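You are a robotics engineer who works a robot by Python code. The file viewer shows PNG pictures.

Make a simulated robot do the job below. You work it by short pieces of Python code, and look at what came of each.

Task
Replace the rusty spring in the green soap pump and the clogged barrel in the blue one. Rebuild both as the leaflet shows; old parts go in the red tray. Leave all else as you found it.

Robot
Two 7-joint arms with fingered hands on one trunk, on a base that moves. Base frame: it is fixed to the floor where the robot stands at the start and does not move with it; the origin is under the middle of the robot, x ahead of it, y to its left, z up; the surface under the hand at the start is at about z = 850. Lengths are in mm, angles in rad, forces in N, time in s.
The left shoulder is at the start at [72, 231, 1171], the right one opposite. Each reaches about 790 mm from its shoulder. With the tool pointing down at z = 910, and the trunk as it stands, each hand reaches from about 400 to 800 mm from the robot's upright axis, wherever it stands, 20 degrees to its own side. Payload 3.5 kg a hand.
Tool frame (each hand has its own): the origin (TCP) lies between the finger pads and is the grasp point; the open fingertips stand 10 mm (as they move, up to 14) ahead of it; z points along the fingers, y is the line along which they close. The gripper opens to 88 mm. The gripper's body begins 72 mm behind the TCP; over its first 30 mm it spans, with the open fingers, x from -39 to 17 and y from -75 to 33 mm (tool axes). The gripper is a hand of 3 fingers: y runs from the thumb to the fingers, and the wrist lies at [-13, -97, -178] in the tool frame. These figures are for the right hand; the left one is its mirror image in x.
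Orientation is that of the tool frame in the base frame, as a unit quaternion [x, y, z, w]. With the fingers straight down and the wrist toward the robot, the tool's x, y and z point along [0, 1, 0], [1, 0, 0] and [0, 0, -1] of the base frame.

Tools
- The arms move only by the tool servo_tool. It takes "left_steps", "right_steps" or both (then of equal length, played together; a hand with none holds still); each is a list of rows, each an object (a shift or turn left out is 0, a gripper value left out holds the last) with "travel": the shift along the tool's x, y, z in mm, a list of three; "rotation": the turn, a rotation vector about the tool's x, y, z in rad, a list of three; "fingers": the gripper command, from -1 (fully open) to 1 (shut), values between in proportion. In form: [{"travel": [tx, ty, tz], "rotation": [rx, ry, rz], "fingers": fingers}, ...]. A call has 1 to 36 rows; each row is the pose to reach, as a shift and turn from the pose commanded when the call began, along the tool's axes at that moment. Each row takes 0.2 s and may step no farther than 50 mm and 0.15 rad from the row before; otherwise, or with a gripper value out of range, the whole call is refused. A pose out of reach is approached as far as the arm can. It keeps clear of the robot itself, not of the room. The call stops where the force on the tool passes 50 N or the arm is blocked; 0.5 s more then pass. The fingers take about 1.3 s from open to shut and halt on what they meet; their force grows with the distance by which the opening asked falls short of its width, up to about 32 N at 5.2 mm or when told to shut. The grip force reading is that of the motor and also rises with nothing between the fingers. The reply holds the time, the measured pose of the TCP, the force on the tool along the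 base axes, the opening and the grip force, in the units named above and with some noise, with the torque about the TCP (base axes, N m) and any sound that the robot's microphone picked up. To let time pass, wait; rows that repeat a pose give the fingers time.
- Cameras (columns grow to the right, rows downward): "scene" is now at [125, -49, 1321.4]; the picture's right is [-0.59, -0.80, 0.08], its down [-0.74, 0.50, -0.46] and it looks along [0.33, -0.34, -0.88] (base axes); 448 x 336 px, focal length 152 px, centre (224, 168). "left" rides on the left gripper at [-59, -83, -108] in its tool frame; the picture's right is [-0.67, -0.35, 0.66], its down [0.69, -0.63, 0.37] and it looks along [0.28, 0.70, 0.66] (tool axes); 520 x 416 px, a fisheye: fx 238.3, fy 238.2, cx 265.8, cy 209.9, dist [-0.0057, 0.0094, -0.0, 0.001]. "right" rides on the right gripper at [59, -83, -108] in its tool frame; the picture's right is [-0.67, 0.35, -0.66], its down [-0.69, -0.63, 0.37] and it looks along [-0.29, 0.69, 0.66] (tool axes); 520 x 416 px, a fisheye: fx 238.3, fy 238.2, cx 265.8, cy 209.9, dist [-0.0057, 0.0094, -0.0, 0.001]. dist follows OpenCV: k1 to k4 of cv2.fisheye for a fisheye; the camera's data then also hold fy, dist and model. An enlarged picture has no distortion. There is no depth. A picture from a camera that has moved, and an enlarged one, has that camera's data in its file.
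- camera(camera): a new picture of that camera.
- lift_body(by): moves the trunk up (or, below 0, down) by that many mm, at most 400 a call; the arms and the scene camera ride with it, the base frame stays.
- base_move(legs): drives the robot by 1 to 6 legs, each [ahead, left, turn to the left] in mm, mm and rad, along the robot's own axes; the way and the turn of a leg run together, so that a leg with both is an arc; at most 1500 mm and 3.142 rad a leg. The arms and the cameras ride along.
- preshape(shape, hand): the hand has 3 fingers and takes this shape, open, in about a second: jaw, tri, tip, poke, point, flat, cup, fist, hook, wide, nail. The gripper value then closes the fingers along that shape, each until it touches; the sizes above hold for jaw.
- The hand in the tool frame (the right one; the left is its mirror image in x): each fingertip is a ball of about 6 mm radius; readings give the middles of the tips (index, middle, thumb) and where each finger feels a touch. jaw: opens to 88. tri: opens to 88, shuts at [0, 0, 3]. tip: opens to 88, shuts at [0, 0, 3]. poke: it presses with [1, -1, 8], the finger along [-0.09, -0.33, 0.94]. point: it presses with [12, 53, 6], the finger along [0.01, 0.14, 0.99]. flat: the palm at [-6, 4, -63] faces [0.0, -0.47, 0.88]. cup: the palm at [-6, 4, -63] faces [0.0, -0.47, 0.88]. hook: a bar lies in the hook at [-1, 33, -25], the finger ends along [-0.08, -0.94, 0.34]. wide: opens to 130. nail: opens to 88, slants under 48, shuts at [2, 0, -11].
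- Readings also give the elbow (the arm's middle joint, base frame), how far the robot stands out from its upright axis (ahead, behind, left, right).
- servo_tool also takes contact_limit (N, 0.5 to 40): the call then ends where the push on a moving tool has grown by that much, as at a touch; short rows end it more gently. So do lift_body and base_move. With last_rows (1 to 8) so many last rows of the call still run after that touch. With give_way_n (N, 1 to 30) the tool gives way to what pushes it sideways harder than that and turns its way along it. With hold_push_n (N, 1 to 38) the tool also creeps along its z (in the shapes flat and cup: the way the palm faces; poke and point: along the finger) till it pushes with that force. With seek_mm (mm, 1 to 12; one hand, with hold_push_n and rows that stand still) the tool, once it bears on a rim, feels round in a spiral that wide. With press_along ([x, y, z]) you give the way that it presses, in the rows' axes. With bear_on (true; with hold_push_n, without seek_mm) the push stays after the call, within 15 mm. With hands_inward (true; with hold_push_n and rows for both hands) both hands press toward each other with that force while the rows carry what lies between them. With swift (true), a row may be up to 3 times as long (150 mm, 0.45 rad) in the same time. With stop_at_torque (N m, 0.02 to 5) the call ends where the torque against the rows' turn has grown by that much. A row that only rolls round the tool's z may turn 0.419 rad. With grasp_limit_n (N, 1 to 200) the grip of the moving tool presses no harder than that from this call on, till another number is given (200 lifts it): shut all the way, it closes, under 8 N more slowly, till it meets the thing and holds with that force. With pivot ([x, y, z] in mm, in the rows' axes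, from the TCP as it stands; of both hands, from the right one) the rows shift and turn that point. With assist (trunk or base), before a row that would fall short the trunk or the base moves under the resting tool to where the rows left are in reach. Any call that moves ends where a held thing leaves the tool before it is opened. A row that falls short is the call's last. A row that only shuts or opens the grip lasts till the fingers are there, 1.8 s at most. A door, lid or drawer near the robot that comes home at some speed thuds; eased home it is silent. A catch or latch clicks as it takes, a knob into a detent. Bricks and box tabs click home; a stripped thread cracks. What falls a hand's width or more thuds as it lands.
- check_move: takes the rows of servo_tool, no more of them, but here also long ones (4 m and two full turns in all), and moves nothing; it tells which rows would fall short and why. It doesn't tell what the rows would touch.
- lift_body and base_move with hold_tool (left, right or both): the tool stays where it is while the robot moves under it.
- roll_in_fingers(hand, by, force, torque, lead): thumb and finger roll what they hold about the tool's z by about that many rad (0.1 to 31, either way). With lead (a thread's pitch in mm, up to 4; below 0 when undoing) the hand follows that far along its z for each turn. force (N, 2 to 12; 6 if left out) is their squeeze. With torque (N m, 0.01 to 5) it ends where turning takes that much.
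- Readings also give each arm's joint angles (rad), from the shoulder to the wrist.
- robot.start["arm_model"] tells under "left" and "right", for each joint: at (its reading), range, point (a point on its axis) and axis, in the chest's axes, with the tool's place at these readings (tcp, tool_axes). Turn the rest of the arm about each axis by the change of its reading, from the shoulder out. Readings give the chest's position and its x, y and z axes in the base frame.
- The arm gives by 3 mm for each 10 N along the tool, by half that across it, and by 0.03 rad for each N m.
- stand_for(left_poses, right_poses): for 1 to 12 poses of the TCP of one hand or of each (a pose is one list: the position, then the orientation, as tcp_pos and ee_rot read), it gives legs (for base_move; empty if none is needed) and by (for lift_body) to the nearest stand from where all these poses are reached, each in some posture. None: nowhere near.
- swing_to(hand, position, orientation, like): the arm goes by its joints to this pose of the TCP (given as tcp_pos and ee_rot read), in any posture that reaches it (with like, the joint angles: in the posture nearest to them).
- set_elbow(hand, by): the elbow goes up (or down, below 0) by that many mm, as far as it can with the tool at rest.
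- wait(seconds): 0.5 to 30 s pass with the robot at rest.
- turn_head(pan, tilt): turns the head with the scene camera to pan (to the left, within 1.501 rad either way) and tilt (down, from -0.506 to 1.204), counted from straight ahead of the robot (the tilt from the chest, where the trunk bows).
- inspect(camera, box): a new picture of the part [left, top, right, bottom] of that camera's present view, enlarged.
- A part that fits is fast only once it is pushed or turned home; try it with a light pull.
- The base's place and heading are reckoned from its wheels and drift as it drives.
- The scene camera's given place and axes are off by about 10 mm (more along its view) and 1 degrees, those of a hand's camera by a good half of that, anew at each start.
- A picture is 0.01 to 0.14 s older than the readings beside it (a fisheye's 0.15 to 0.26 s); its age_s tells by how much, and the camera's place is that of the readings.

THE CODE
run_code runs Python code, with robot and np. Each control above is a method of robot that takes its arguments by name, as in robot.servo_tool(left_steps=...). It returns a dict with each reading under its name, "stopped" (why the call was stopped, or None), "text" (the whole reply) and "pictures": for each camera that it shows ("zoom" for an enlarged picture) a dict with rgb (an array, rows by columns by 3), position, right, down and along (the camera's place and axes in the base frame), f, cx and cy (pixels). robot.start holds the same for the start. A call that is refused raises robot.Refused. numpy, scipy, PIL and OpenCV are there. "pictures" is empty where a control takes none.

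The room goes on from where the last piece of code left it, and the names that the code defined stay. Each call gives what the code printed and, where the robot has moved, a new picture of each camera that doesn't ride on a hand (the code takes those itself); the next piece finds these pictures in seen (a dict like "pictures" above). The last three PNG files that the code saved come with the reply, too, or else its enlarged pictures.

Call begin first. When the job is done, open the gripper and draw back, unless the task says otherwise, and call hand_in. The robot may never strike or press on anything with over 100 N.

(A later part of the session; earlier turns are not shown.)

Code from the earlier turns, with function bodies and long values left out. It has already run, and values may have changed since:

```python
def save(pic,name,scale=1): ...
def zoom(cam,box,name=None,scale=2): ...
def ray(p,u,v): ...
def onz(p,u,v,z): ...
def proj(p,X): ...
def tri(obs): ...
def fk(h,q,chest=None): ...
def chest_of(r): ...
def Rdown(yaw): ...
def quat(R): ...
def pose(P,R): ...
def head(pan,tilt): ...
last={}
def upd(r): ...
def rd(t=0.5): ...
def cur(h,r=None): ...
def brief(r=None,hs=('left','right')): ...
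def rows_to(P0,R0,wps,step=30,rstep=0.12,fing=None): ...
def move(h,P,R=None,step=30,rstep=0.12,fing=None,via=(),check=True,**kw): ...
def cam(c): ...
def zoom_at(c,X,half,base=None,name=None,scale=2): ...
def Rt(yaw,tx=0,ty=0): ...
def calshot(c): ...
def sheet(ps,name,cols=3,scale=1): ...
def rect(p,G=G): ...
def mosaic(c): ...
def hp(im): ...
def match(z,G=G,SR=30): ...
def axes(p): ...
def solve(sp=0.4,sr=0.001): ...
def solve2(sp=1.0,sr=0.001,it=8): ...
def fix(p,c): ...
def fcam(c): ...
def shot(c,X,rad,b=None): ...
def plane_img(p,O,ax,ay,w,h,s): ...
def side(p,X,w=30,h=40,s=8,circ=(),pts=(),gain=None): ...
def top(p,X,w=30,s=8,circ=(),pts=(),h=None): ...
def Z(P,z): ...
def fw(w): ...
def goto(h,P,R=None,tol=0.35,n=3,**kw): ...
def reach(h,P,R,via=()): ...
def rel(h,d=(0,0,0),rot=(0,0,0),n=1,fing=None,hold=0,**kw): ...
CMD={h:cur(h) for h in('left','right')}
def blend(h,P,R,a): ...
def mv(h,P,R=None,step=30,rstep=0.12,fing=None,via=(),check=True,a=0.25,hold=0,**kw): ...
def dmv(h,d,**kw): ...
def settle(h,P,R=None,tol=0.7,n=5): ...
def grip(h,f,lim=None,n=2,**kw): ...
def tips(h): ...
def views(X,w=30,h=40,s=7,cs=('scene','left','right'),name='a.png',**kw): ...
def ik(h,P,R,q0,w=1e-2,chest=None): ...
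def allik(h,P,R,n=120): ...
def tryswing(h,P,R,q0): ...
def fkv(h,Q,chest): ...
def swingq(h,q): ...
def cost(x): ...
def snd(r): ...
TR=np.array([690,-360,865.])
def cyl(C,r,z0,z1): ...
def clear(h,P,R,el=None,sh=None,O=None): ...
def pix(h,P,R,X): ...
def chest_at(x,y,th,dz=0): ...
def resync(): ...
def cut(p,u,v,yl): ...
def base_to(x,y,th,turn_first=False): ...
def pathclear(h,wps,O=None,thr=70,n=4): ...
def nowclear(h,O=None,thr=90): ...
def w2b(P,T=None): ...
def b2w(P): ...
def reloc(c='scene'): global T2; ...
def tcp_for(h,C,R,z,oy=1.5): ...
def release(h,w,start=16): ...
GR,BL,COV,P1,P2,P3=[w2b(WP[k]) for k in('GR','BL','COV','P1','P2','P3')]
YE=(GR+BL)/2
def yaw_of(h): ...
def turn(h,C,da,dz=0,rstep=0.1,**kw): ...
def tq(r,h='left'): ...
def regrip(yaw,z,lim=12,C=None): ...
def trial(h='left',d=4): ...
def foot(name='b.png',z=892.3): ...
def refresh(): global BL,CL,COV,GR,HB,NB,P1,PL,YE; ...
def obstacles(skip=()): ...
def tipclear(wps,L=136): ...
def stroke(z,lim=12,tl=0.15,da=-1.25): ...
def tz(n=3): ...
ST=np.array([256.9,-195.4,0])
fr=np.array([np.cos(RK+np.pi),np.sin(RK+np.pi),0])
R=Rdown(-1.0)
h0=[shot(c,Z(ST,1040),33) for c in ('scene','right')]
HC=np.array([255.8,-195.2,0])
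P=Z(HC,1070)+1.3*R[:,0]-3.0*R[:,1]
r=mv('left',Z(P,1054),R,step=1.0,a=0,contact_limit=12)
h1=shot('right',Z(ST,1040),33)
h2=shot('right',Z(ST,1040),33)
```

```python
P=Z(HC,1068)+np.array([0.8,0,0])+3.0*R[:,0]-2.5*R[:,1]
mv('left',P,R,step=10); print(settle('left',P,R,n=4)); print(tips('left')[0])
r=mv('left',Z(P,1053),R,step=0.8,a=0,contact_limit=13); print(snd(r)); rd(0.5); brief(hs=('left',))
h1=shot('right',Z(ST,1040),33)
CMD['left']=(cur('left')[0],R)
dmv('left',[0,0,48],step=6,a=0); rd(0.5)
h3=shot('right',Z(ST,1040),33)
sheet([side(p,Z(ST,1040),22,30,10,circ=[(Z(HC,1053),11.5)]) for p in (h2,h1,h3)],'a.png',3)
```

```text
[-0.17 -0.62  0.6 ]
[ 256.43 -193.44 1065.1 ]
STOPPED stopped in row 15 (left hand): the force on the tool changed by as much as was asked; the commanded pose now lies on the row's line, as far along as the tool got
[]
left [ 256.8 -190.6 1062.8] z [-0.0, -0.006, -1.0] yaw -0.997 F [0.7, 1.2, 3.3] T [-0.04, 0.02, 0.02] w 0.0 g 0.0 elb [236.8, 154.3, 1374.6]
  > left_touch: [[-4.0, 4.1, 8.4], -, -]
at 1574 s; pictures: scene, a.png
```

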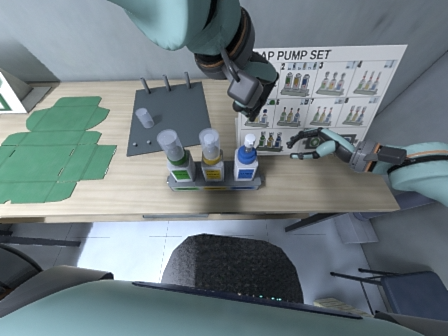

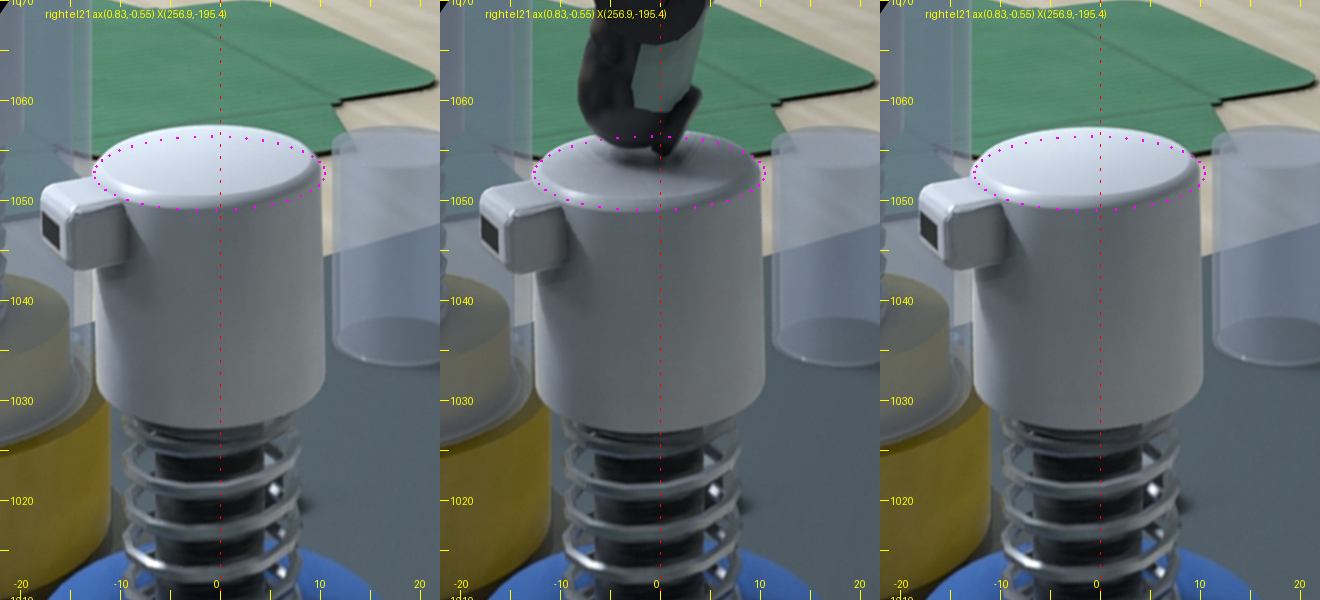

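```python
mv('left',[330,-140,1130],R,via=[(Z(ST,1125),R)])
r=upd(robot.preshape(shape='jaw',hand='left'))
ims=[]
for C in (GR,YE,HC):
    p=shot('scene',Z(C,1050),32); ims.append(top(p,Z(C,1052),26,9,circ=[(Z(C,1053),11.5)],pts=[Z(C,1051.5)+fr*k for k in (0,11,14,17,20)]))
sheet(ims,'a.png',3)
R=Rdown(-1.0)
mv('left',Z(COV,1030),R,via=[([400,-50,1130],R)],fing=fw(62))
mv('left',Z(COV,960),R,step=20); rd(0.5); brief(hs=('left',))
ps=views(Z(COV,893),35,55,6,cs=('scene','left'),name='b.png',circ=[(Z(COV,857),21),(Z(COV,920),21)])
```

```text
left [543.4 130.8 958.7] z [0.002, 0.001, -1.0] yaw -0.999 F [-0.1, 0.3, -1.3] T [0.01, 0.02, 0.01] w 63.1 g 0.1 elb [241.7, 325.3, 1220.3]
at 1582 s; pictures: scene, a.png, b.png
```

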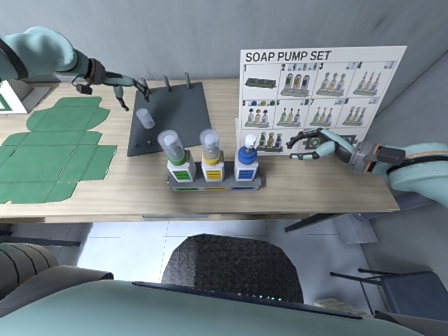

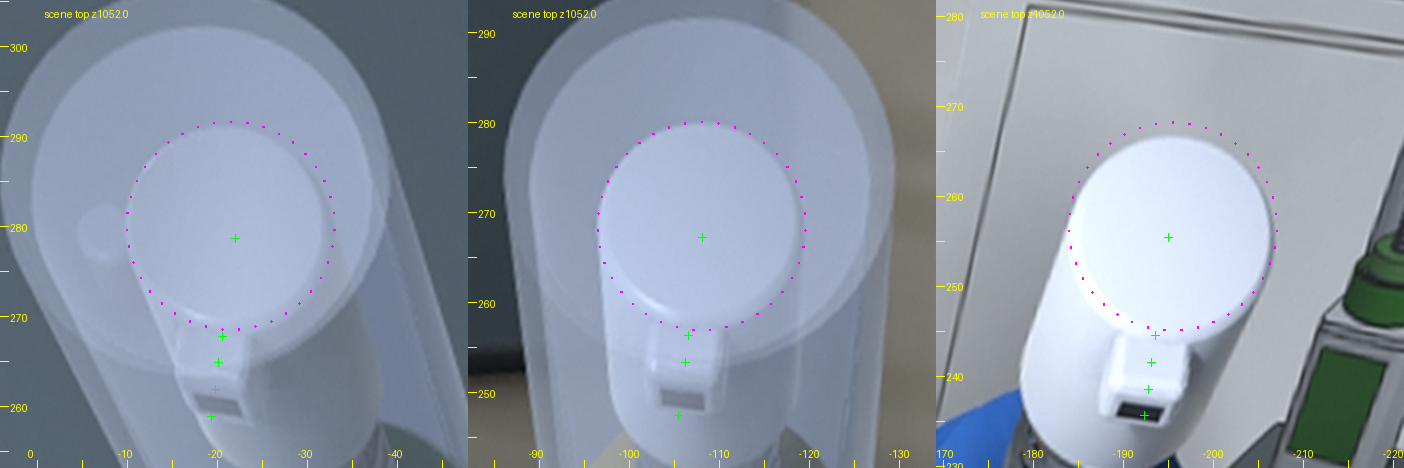

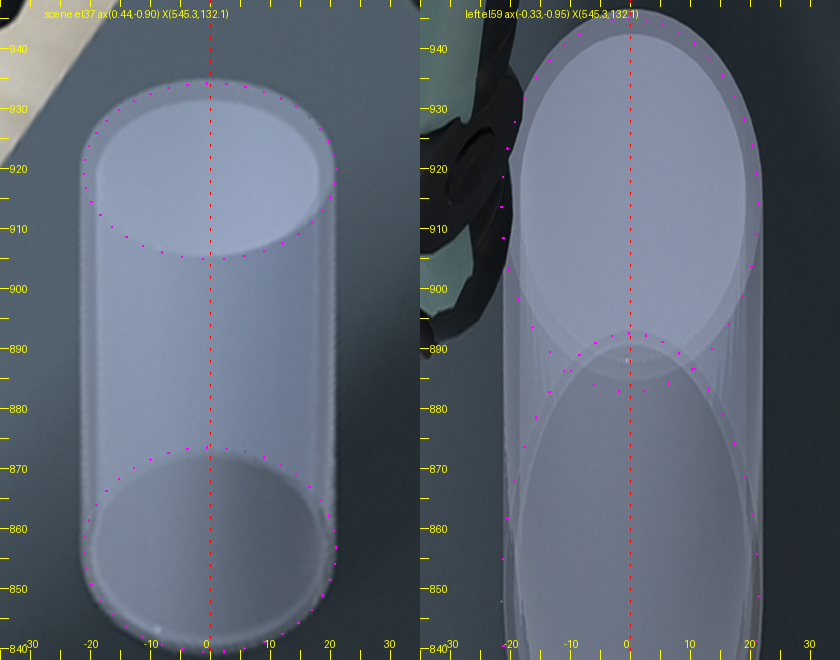

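```python
C=COV+np.array([-0.8,0,0])
P=tcp_for('left',C,R,902,oy=1.0)
mv('left',Z(P,935),R,step=10); print(settle('left',Z(P,935),R))
mv('left',P,R,step=6,a=0); print(settle('left',P,R)); 
T=tips('left'); print((T[0]+T[1])/4+T[2]/2,C)
r=grip('left',1,lim=8); brief(hs=('left',)); print(last['left_fingertips'])
r=dmv('left',[0,0,24],step=4,a=0); rd(0.6); brief(hs=('left',))
ps=views(Z(COV,915),35,55,6,cs=('scene','left'),name='b.png',circ=[(Z(COV,881),21),(Z(COV,944),21)])
```

```text
[ 0.1  -0.09  0.1 ]
[-0.1   0.51  0.5 ]
[545.32 132.35 899.3 ] [544.5  132.07   0.  ]
left [544.  131.1 902.5] z [-0.002, 0.001, -1.0] yaw -0.999 F [0.5, 0.2, 0.1] T [-0.02, 0.0, -0.03] w 34.0 g 5.4 elb [255.2, 322.7, 1191.5]
  > left_touch: [[-2.5, 17.8, 4.2], [8.1, 18.2, 2.4], [1.3, -22.6, 3.0]]
[[-4.8, 22.0, 4.0], [8.8, 22.6, 2.9], [0.2, -26.7, 2.8]]
left [544.1 130.3 924.9] z [-0.002, 0.001, -1.0] yaw -0.999 F [-0.2, 0.5, -0.4] T [0.02, -0.04, 0.01] w 34.4 g 5.8 elb [249.4, 322.3, 1201.2]
  > left_touch: [[-4.0, 17.8, 2.8], [8.2, 17.8, 3.6], [0.3, -22.2, 2.4]]
at 1596 s; pictures: scene, b.png
```

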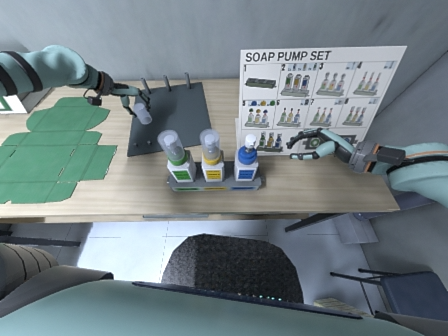

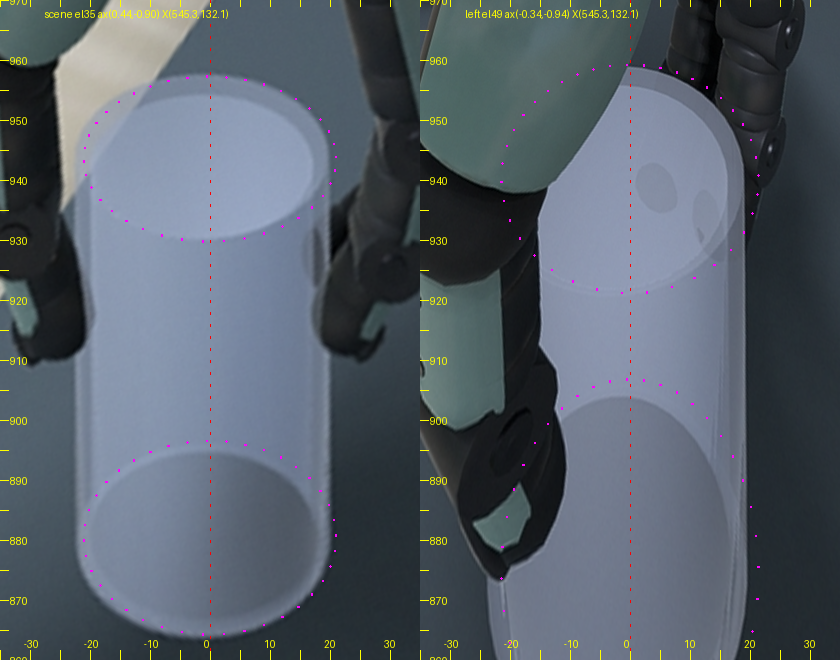

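```python
mv('left',[400,-60,1130],R,via=[(Z(COV,1050),R)],step=25)
P=Z(HC,1106)+1.2*fr-3.0*R[:,0]+2.0*R[:,1]
mv('left',P,R,via=[(Z(P,1128),R)],step=18); print(settle('left',P,R)); brief(hs=('left',))
ps=views(Z(HC,1060),28,60,7,name='a.png',circ=[(Z(HC,1053),11.5),(Z(HC,1006),18)])
```

```text
[-0.27  0.34  1.  ]
left [ 252.9 -198.  1107. ] z [0.004, -0.001, -1.0] yaw -0.997 F [0.1, 0.0, 0.0] T [0.01, 0.04, -0.01] w 33.6 g 8.0 elb [231.2, 166.1, 1377.8]
  > left_touch: [[-3.7, 16.9, 4.0], [7.5, 18.7, 3.1], [0.7, -22.3, 2.2]]
at 1608 s; pictures: scene, a.png
```

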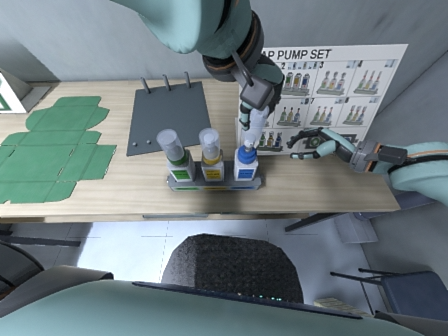

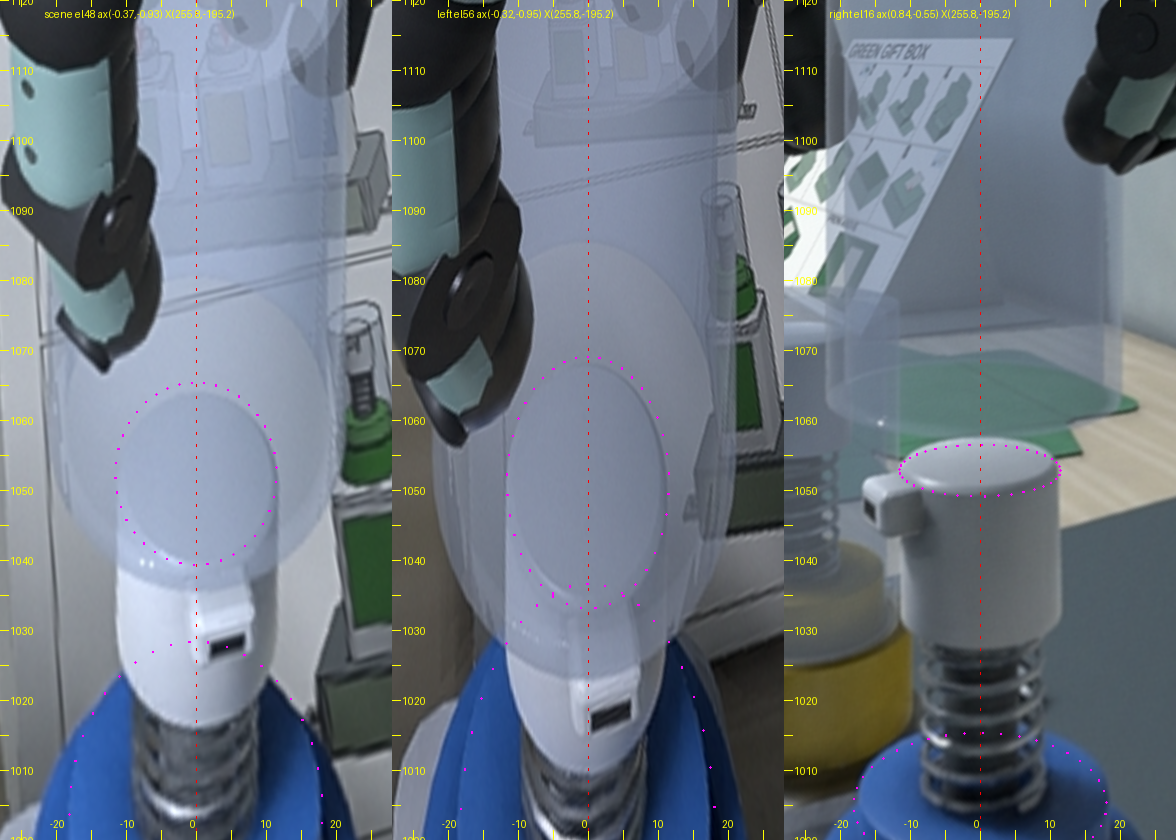

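```python
P=np.array([252.6,-197.9,1106])
r=mv('left',Z(P,1084),R,step=1.5,a=0,contact_limit=2.5); rd(0.5); brief(hs=('left',))
if not r['stopped']:
    P=P+np.array([1.2,-0.6,0])
    r=mv('left',Z(P,1057),R,step=1.5,a=0,contact_limit=2.5); 
    if not r['stopped']: print(settle('left',Z(P,1057),R,n=3))
    brief(hs=('left',))
ps=views(Z(HC,1025),30,50,7,name='a.png',circ=[(Z(HC,1006),18)])
```

```text
left [ 252.6 -197.2 1084.1] z [0.004, -0.001, -1.0] yaw -0.997 F [0.5, 0.2, 0.0] T [0.02, 0.0, -0.01] w 33.2 g 7.9 elb [240.2, 157.5, 1372.7]
  > left_touch: [[-3.4, 16.8, 4.5], [8.0, 18.1, 2.6], [0.3, -22.3, 1.9]]
[ 1.6  0.2 -0.9]
left [ 255.4 -198.3 1056.1] z [0.001, 0.002, -1.0] yaw -1.005 F [-0.4, 0.2, -0.5] T [0.0, 0.0, -0.01] w 33.9 g 8.3 elb [252.2, 143.1, 1362.1]
  > left_touch: [[-3.8, 16.5, 2.6], [8.3, 17.9, 2.8], [0.2, -22.3, 3.2]]
at 1619 s; pictures: scene, a.png
```

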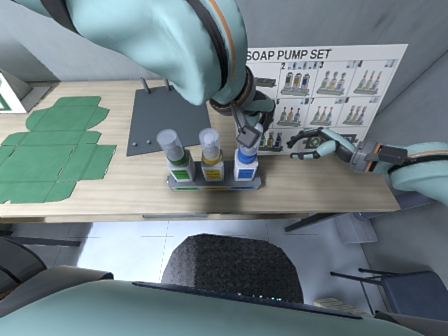

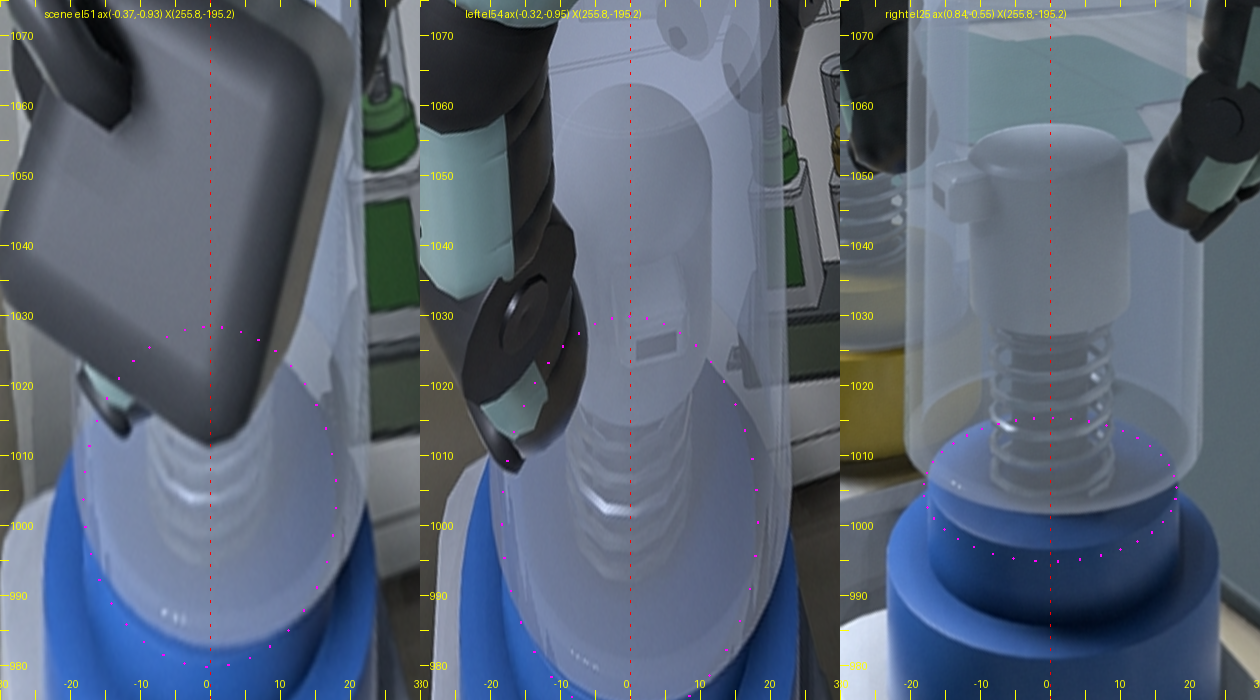

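```python
P=np.array([256.2,-197.0,1054])
mv('left',P,R,step=2,a=0.3); print(settle('left',P,R,tol=0.6,n=5))
ps=views(Z(HC,1005),30,25,7,name='b.png',circ=[(Z(HC,1006),18)])
r=mv('left',Z(P,1034),R,step=0.9,a=0,contact_limit=4); print(snd(r)); rd(0.5); brief(hs=('left',))
ps=views(Z(HC,1020),30,50,7,name='a.png')
```

```text
[-0.7 -0.3 -0.7]
STOPPED stopped in row 21 (left hand): the force on the tool changed by as much as was asked; the commanded pose now lies on the row's line, as far along as the tool got
[]
left [ 254.8 -197.9 1039.3] z [-0.003, -0.005, -1.0] yaw -1.003 F [0.2, -0.3, 0.3] T [-0.01, -0.01, 0.03] w 35.0 g 7.8 elb [259.0, 144.6, 1353.5]
  > left_touch: [[-2.6, 17.2, 3.1], [9.0, 17.8, 2.3], [1.7, -22.3, 2.1]]
at 1631 s; pictures: scene, b.png, a.png
```

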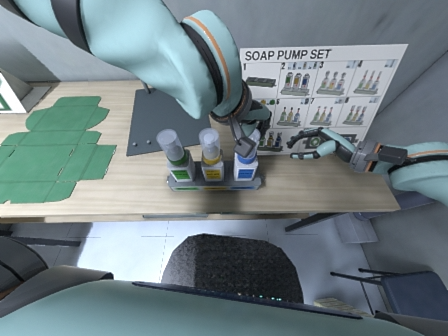

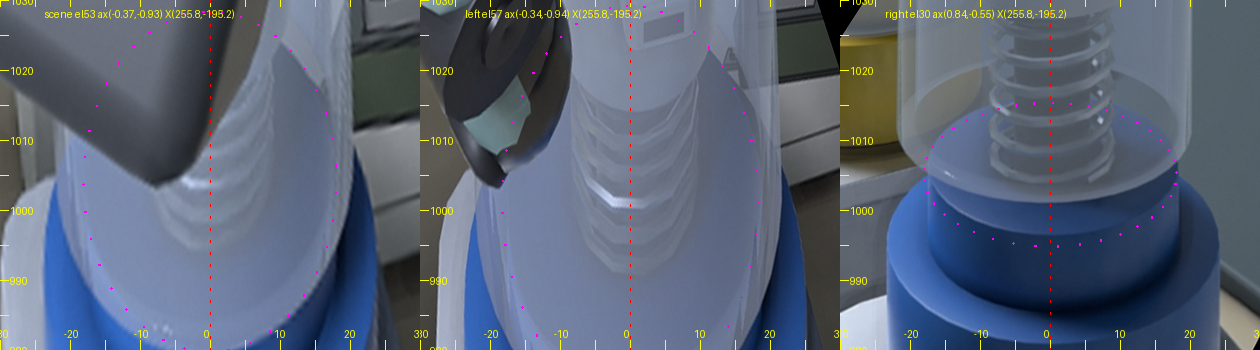

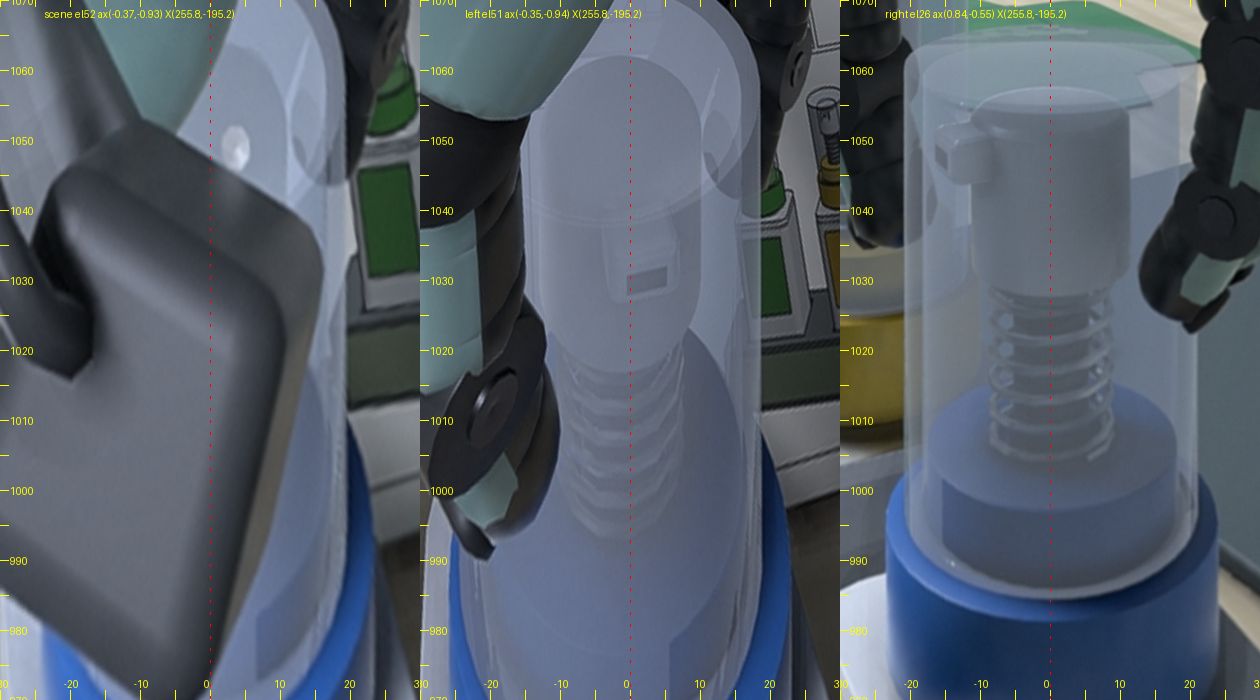

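```python
CMD['left']=(cur('left')[0],R)
release('left',62,36)
dmv('left',[0,0,85],step=10,a=0)
mv('left',[400,-40,1140],R)
ims=[];ims2=[]
for C in (GR,YE,HC):
    p=shot('scene',Z(C,1010),62); ims.append(side(p,Z(C,1010),36,75,6,circ=[(Z(C,1059),21)]))
sheet(ims,'a.png',3)
p=shot('right',Z(HC,1015),62); q=shot('right',Z(YE,1015),62)
sheet([side(q,Z(YE,1015),36,58,7,circ=[(Z(YE,1059),21)]),side(p,Z(HC,1015),36,58,7,circ=[(Z(HC,1059),21)])],'b.png',2)
```

```text
at 1639 s; pictures: scene, a.png, b.png
```

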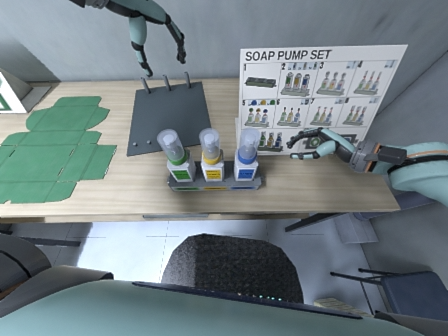

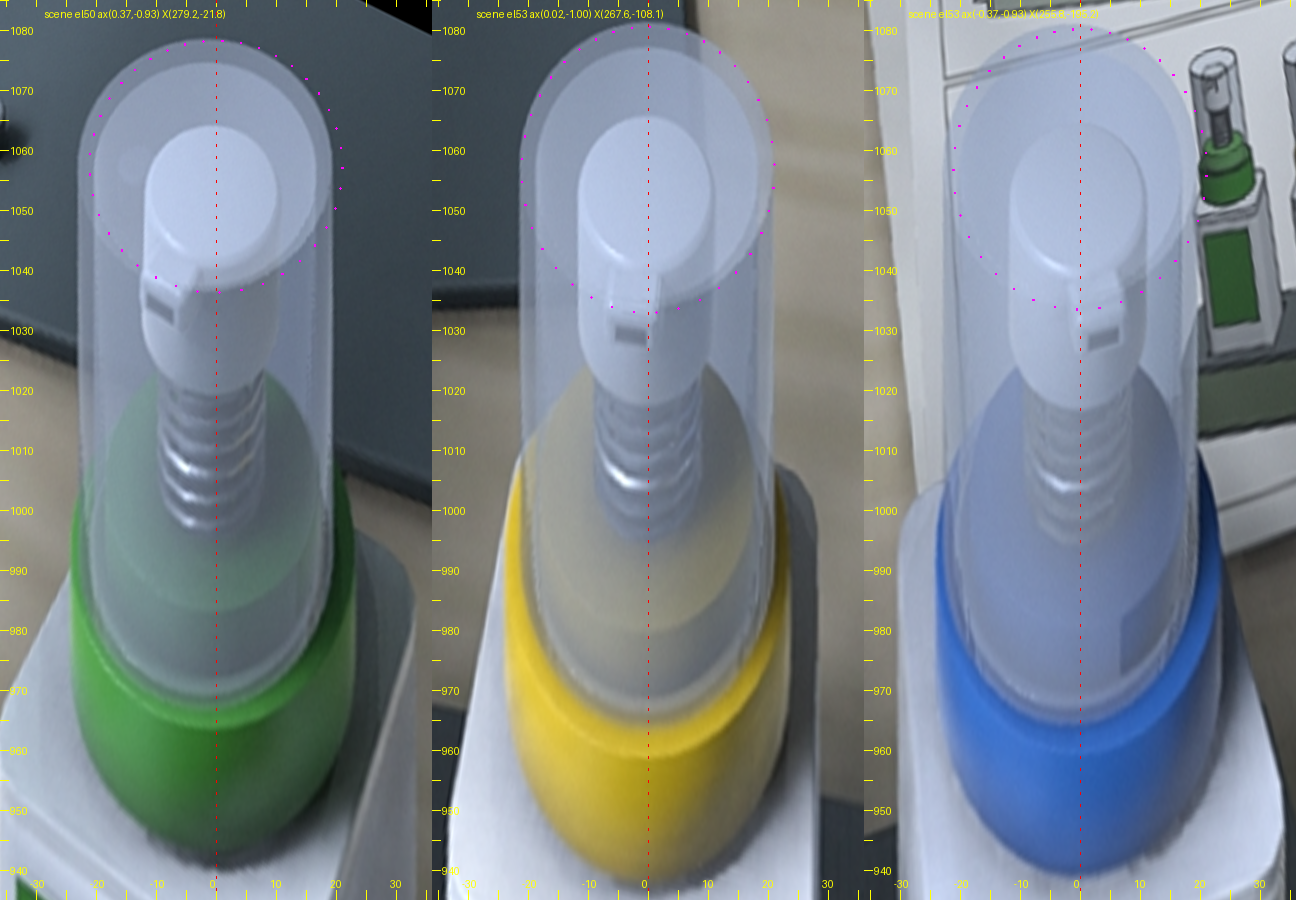

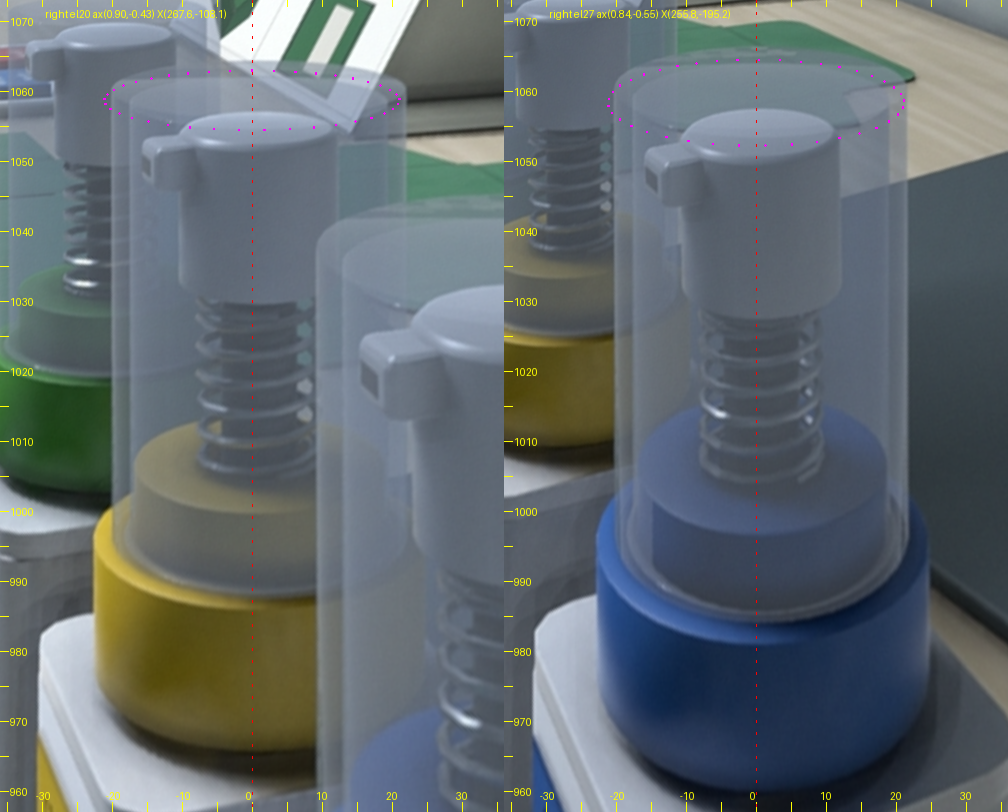

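```python
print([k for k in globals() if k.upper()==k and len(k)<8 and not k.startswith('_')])
Pr,Rr=CMD['right']
print(pathclear('right',[(Pr+np.array([-40,-70,60]),Rr)]))
mv('right',Pr+np.array([-40,-70,60]),Rr,step=15)
r=upd(robot.servo_tool(right_steps=[{'fingers':-1.0}]*2,left_steps=[{'fingers':-1.0}]*2))
print(pathclear('left',[(np.array([400,130,1150.]),R)]))
mv('left',[400,130,1150],R,step=25)
brief()
pp=[]
for pan,tilt in ((1.1,0.6),(0.6,0.7),(-0.6,0.7)):
    head(pan,tilt); pp.append(fcam('scene'))
head(0.12,0.9)
sheet(pp,'a.png',2,scale=2)
```

```text
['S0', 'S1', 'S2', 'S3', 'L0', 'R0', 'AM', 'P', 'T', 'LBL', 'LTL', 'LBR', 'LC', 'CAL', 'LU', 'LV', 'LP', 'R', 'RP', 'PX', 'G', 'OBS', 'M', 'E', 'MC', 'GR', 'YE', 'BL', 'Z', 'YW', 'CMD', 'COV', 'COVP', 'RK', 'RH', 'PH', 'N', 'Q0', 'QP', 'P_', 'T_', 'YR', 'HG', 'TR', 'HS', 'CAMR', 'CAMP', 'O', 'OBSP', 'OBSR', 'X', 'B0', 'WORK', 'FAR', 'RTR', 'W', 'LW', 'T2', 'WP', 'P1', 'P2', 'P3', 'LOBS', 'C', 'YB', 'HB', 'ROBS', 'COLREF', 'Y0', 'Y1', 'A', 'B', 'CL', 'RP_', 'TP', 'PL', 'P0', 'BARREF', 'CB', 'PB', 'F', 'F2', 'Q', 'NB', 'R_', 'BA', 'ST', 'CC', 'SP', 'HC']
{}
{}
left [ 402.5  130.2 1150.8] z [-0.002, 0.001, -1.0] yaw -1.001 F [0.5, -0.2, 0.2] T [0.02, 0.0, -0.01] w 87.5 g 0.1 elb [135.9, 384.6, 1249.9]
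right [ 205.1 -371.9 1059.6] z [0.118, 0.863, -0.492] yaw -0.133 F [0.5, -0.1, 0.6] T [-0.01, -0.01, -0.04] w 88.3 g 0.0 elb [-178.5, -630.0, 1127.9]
at 1651 s; pictures: scene, a.png
```

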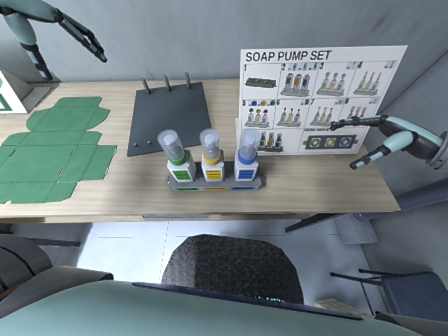

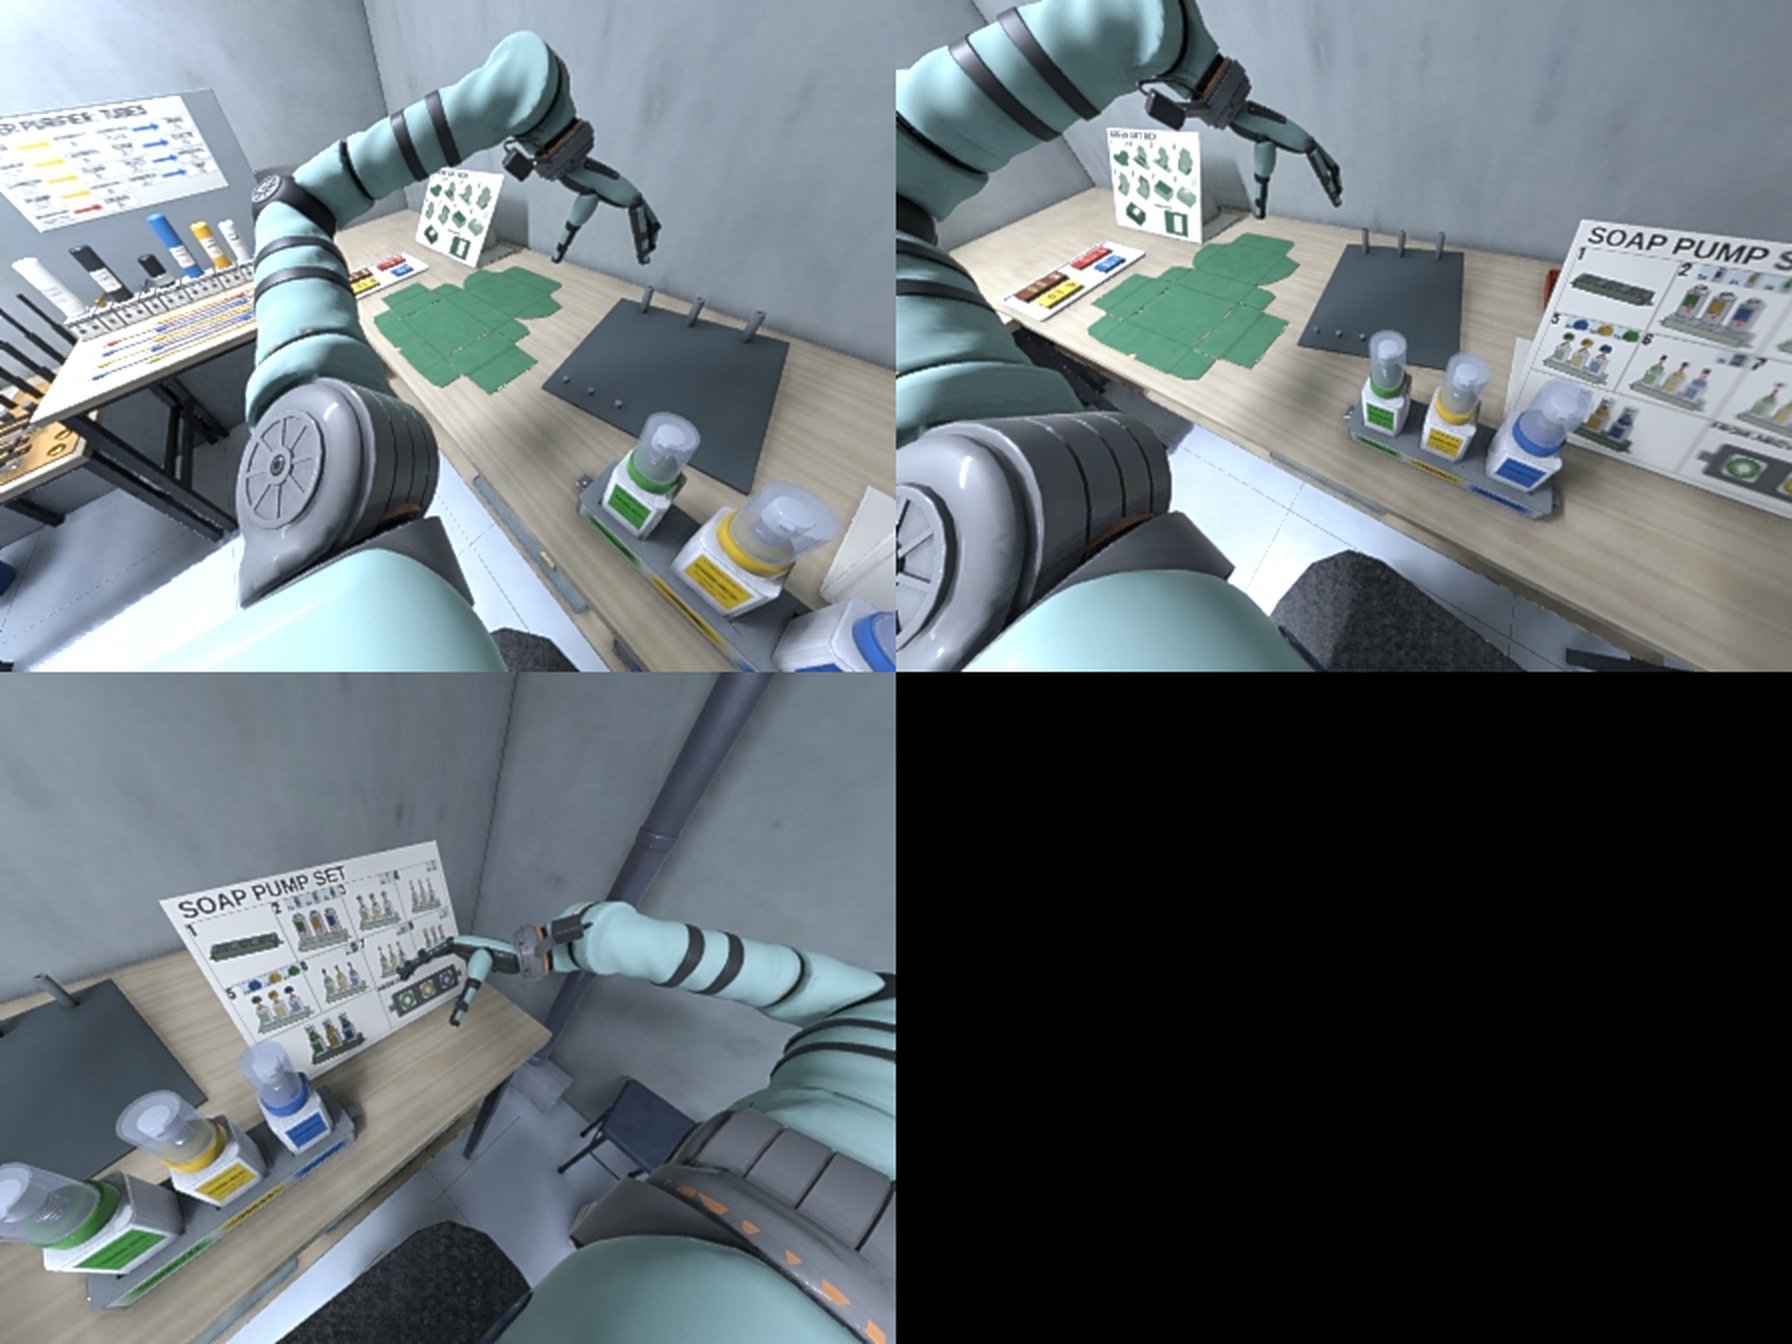

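```python
print(TR)
R=Rdown(-1.0)
print(pathclear('left',[(np.array([600,-20,1100.]),R)]))
mv('left',[600,-20,1100],R,step=25); rd(0.5)
b=fcam('left'); p=shot('left',Z(TR,860),110,b)
sheet([b['rgb'],p['rgb']],'a.png',2,scale=1.6)
mv('left',[400,130,1150],R,step=25)
z1=zoom('scene',[236,124,300,160]); z2=zoom('scene',[298,120,372,158]); z3=zoom('scene',[150,122,275,198])
sheet([z1,z2,z3],'b.png',3)
```

```text
[ 690. -360.  865.]
{}
at 1657 s; pictures: scene, a.png, b.png
```

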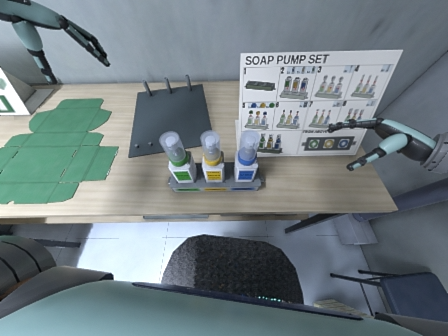

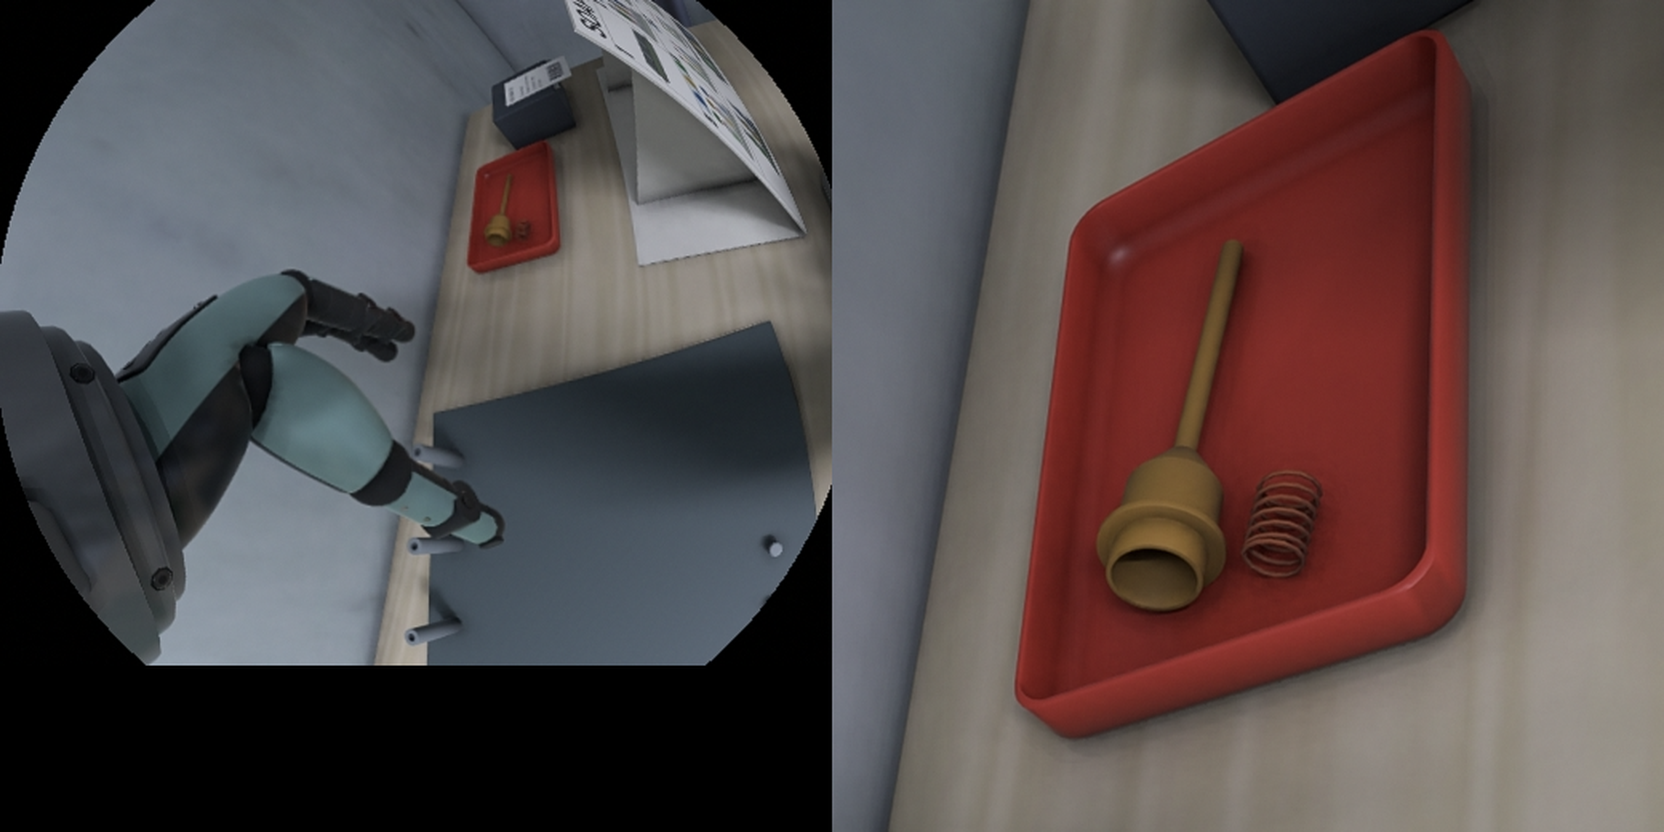

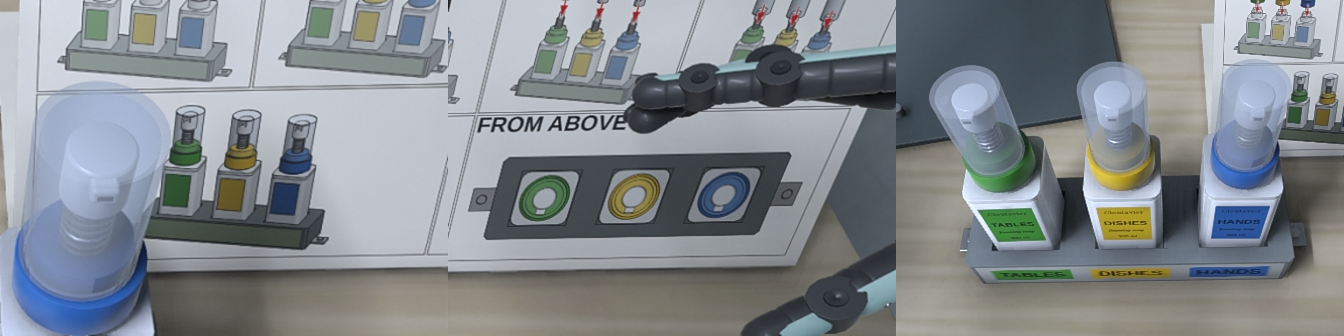

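Request:
hand_in()

```text
Handed in.
```

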